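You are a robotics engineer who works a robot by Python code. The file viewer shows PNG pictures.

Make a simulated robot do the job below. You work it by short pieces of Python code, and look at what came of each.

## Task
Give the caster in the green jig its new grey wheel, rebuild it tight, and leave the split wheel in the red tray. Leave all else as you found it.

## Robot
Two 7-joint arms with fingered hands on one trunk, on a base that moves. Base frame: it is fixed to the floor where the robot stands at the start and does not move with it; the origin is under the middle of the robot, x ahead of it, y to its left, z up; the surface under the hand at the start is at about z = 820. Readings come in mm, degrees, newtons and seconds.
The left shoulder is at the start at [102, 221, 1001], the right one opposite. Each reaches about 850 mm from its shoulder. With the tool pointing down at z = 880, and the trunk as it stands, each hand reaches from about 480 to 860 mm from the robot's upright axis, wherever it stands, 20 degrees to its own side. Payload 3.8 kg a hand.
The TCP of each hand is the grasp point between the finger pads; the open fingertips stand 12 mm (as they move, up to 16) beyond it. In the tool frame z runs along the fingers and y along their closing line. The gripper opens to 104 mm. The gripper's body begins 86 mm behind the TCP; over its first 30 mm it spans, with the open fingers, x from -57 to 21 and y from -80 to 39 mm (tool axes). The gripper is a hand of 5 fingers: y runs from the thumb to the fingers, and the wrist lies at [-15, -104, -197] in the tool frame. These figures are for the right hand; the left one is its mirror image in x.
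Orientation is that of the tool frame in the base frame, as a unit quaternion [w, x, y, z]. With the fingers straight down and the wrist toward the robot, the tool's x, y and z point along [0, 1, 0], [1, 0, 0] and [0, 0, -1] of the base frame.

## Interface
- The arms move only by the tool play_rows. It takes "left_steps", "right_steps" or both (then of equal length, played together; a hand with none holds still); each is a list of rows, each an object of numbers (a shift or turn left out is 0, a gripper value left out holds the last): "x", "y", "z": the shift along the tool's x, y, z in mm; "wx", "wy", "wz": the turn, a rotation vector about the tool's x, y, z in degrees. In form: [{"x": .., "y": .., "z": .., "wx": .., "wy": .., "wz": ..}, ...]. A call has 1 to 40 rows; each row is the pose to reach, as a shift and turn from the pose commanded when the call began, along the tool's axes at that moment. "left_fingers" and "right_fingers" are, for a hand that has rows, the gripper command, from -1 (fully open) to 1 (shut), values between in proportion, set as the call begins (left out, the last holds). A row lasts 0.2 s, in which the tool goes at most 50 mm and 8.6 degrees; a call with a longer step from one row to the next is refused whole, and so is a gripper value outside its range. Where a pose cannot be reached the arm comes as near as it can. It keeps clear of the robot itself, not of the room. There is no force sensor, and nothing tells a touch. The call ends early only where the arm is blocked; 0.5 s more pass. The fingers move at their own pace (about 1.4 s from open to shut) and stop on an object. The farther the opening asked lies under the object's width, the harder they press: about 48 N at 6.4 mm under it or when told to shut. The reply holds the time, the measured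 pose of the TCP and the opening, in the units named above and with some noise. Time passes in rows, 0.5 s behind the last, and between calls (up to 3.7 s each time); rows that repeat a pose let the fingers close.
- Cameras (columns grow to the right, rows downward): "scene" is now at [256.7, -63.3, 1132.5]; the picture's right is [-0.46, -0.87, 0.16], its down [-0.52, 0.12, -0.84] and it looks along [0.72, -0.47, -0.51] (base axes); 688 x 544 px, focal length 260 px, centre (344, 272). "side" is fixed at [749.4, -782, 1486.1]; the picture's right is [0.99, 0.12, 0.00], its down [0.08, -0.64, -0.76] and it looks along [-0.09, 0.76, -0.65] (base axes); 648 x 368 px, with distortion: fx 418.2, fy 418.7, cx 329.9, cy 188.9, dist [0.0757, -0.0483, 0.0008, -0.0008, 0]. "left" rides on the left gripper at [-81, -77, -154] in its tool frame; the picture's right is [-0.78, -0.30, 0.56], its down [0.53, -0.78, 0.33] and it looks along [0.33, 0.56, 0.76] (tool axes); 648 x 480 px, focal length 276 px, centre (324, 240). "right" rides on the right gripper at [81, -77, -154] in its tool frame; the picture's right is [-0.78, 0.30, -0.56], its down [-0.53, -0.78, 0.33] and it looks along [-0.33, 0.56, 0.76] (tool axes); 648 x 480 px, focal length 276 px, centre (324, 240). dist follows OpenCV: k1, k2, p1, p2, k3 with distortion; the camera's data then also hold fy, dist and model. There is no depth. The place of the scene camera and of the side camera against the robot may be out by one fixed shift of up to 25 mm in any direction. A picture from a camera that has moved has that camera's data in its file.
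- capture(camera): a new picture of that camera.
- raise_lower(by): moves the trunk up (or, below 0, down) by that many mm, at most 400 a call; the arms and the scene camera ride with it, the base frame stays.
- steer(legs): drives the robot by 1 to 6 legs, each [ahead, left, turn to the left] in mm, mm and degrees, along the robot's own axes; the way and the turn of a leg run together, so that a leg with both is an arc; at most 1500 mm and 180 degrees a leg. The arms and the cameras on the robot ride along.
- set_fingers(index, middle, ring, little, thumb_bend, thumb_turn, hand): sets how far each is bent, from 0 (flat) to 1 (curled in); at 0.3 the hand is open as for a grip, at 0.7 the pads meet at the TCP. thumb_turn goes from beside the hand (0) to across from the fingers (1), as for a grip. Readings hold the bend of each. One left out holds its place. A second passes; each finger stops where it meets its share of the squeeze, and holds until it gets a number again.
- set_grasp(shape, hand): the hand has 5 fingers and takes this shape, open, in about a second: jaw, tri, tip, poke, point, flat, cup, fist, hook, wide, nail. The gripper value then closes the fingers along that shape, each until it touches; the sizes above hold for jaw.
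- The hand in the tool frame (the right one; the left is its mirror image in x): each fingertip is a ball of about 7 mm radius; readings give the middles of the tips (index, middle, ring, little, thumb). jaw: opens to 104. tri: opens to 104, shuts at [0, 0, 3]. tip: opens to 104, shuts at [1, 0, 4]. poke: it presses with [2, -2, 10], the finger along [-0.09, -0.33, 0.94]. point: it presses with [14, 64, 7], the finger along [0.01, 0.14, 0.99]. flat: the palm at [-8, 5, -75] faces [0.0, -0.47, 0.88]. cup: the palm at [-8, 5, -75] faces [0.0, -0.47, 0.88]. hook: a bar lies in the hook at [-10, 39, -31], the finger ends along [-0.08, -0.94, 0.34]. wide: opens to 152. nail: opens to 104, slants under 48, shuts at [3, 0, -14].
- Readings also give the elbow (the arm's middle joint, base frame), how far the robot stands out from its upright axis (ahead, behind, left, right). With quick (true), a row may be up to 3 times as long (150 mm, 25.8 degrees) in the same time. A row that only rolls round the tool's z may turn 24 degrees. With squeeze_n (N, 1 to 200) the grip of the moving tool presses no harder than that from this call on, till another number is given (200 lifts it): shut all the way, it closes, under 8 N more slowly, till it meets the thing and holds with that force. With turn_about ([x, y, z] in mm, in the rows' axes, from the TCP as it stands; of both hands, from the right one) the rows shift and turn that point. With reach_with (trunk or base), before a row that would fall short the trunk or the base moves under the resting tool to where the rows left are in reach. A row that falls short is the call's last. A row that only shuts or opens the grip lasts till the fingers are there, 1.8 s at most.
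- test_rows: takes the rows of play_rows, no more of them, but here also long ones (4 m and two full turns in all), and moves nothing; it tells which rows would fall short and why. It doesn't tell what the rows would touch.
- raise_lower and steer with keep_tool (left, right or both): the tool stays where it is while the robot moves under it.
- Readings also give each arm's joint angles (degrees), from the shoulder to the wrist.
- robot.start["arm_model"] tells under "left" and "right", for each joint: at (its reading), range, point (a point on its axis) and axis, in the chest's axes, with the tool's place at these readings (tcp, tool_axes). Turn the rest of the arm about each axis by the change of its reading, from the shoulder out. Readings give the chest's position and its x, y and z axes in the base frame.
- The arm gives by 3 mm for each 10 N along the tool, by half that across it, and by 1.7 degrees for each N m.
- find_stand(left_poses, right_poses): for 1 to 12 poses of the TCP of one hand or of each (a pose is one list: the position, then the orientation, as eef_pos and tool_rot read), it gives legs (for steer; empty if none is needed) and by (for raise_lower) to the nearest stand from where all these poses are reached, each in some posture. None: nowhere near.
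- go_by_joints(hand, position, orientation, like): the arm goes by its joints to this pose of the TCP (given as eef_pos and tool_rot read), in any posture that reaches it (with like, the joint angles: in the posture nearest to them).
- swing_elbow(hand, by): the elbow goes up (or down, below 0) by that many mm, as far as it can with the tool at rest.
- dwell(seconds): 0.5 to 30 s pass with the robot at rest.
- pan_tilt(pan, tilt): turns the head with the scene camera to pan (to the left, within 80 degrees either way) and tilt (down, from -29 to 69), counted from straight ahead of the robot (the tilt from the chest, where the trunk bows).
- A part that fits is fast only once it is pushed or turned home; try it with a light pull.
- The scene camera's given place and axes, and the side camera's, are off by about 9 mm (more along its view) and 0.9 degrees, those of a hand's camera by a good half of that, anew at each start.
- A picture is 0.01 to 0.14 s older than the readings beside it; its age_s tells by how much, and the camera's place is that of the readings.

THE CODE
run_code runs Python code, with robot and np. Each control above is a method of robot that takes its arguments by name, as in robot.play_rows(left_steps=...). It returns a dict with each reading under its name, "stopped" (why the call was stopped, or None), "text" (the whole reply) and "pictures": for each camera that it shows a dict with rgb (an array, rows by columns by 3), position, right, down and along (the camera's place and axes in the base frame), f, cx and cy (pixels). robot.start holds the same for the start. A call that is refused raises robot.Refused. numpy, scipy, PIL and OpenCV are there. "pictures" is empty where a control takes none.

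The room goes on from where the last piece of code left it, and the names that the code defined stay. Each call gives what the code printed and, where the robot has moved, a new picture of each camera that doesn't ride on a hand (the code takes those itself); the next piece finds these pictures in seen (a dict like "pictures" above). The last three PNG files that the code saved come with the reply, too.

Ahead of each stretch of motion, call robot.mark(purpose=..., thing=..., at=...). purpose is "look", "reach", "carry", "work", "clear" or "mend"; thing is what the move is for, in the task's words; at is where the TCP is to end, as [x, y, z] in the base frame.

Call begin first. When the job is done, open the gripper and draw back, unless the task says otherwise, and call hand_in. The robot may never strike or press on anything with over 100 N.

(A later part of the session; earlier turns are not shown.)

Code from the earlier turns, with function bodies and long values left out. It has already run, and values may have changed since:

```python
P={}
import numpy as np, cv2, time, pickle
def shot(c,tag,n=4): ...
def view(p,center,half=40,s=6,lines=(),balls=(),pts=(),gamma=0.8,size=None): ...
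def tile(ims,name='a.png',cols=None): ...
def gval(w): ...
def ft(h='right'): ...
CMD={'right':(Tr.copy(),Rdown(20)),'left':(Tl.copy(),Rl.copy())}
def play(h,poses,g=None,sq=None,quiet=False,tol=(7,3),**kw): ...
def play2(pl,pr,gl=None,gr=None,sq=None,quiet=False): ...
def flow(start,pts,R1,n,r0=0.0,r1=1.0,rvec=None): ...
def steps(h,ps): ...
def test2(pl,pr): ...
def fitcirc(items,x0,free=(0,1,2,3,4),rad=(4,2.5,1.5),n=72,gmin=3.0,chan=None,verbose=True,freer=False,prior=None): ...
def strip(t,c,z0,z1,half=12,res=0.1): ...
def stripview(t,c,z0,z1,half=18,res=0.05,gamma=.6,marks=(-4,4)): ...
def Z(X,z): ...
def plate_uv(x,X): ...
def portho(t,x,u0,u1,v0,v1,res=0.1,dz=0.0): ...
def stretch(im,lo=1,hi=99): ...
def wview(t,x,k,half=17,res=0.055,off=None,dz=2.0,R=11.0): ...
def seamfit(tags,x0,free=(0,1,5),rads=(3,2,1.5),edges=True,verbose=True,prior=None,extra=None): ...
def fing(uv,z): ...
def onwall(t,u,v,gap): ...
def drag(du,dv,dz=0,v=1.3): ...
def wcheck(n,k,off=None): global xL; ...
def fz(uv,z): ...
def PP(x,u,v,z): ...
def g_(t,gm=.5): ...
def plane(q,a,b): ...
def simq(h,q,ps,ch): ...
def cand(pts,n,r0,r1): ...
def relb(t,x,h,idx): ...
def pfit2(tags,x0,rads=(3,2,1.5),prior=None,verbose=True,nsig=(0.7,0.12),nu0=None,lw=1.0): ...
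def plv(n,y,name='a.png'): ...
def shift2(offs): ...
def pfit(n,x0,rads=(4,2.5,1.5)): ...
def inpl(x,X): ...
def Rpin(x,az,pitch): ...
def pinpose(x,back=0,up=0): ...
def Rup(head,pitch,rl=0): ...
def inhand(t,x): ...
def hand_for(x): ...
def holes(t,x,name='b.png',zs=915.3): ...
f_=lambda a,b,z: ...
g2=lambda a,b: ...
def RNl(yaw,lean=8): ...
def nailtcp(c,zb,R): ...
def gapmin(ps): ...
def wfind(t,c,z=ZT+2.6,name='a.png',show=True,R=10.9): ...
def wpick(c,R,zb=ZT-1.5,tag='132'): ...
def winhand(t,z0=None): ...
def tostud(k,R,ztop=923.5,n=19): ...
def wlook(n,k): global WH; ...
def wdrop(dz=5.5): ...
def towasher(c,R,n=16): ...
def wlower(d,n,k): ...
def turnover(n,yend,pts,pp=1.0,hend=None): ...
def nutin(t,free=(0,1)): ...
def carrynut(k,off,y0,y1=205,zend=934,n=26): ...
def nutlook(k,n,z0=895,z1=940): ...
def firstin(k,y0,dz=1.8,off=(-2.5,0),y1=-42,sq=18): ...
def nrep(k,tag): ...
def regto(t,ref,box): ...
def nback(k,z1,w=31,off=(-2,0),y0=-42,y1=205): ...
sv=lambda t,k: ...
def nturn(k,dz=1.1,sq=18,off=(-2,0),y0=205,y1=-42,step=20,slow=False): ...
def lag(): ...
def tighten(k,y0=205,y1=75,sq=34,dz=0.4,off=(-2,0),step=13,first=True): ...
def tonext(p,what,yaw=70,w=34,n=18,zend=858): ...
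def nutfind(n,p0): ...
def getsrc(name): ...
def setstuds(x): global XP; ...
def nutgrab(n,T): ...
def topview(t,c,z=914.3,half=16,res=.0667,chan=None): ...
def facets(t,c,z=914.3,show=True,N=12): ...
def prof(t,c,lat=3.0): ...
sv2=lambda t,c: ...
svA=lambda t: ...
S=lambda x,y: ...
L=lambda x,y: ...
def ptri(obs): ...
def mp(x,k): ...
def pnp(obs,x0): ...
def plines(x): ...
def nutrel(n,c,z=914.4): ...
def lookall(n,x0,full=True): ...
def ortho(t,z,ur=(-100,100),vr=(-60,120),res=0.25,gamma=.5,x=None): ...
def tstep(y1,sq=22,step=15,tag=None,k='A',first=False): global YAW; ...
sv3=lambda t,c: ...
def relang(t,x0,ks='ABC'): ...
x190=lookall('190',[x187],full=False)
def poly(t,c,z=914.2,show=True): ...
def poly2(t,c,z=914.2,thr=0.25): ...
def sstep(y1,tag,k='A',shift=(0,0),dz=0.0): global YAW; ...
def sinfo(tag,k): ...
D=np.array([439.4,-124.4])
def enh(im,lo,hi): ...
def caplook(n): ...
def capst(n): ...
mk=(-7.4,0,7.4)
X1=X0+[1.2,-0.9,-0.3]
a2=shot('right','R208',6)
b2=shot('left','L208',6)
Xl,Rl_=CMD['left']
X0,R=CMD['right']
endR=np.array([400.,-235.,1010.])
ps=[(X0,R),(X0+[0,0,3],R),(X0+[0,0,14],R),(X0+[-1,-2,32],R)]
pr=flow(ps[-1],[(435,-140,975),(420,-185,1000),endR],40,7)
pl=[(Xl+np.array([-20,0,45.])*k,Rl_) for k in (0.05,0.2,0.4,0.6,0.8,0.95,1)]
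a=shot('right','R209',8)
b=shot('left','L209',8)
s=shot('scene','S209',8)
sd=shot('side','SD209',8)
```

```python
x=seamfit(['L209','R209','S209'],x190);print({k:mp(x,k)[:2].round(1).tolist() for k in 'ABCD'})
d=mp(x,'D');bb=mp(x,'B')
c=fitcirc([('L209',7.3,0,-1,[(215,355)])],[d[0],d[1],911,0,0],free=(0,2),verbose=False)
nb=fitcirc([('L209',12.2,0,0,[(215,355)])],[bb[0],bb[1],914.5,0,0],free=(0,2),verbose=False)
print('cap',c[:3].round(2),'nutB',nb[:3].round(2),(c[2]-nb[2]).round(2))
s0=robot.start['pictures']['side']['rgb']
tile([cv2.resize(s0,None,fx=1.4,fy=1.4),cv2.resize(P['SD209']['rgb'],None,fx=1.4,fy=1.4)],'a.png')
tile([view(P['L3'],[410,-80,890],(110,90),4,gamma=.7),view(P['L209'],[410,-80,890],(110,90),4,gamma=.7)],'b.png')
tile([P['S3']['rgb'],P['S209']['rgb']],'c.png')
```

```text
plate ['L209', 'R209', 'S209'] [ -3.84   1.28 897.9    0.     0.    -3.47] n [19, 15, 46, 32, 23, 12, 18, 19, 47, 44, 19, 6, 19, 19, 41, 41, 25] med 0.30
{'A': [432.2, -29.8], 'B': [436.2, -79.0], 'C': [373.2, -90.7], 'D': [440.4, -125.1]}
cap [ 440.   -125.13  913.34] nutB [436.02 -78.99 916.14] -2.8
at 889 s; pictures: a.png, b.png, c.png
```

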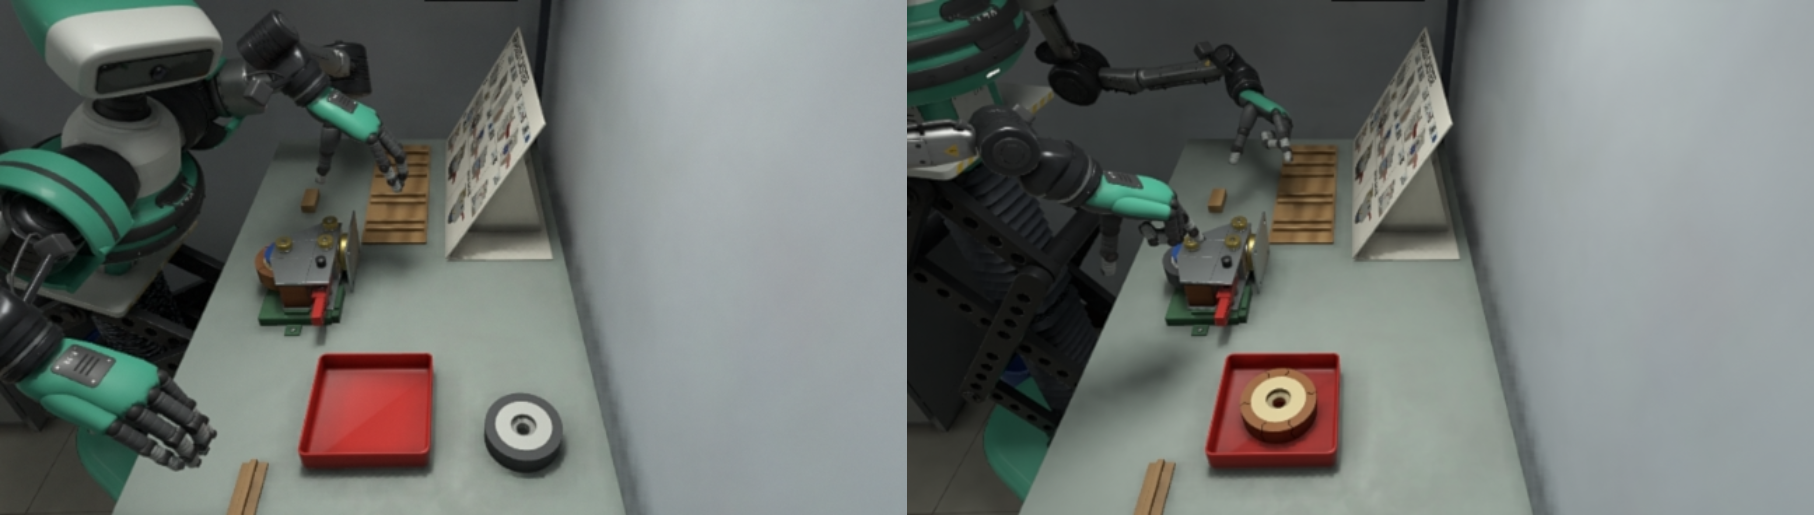

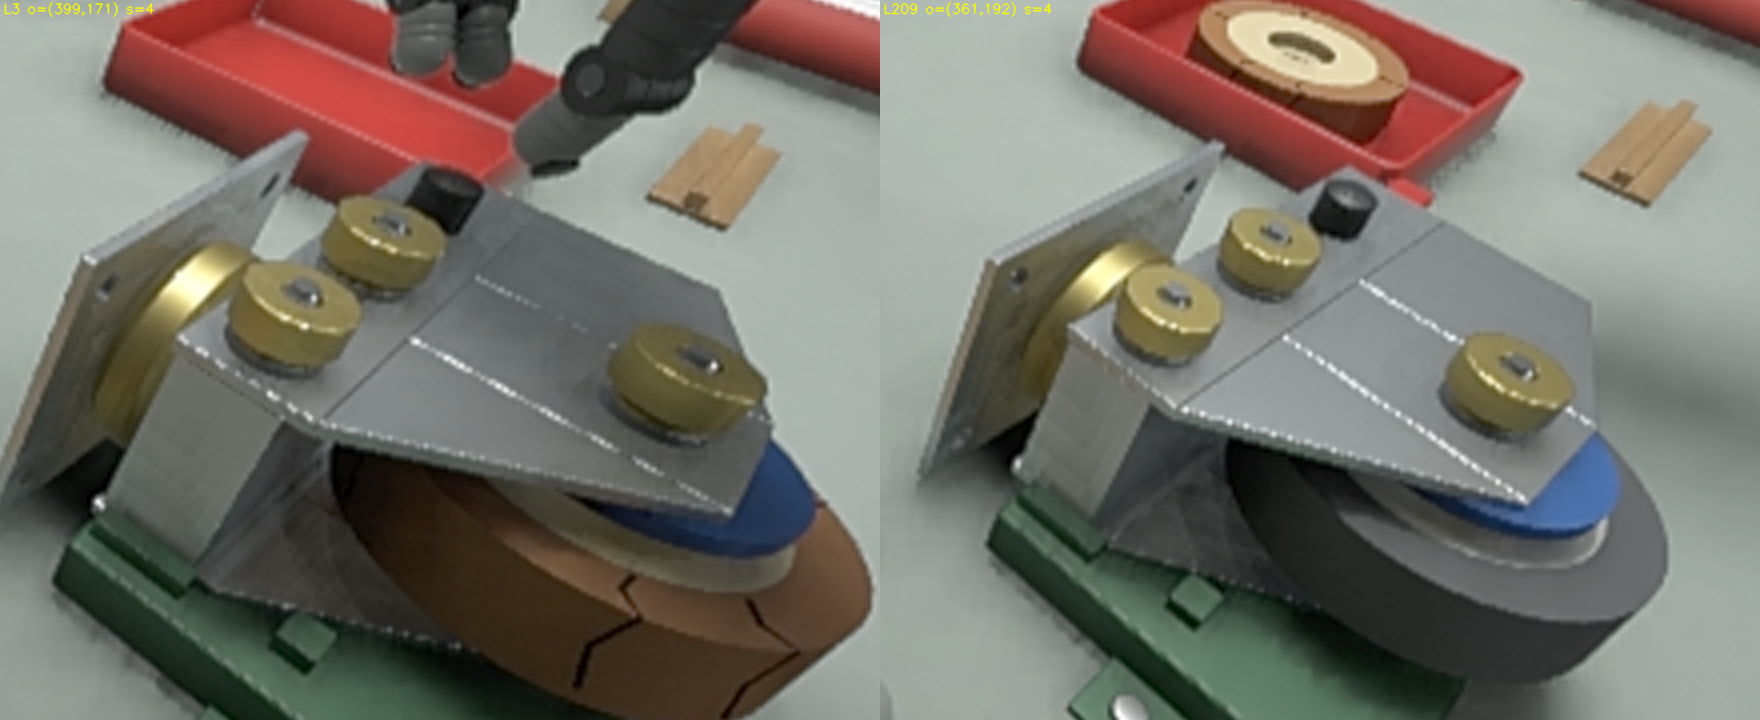

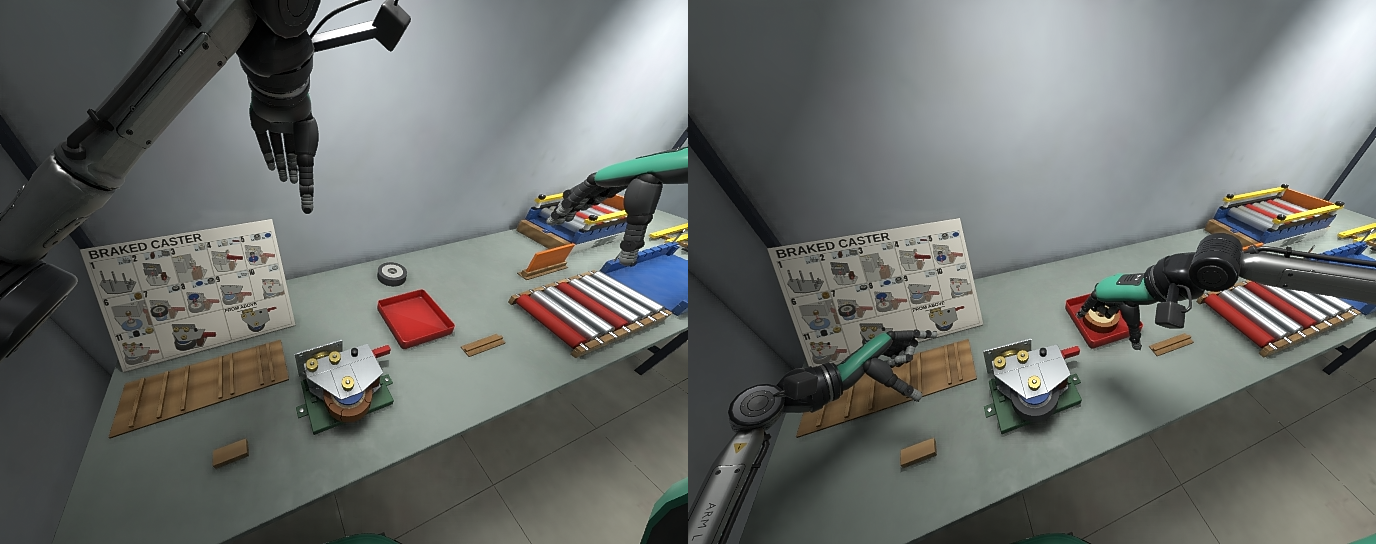

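Request:
hand_in()

```text
Handed in.
```

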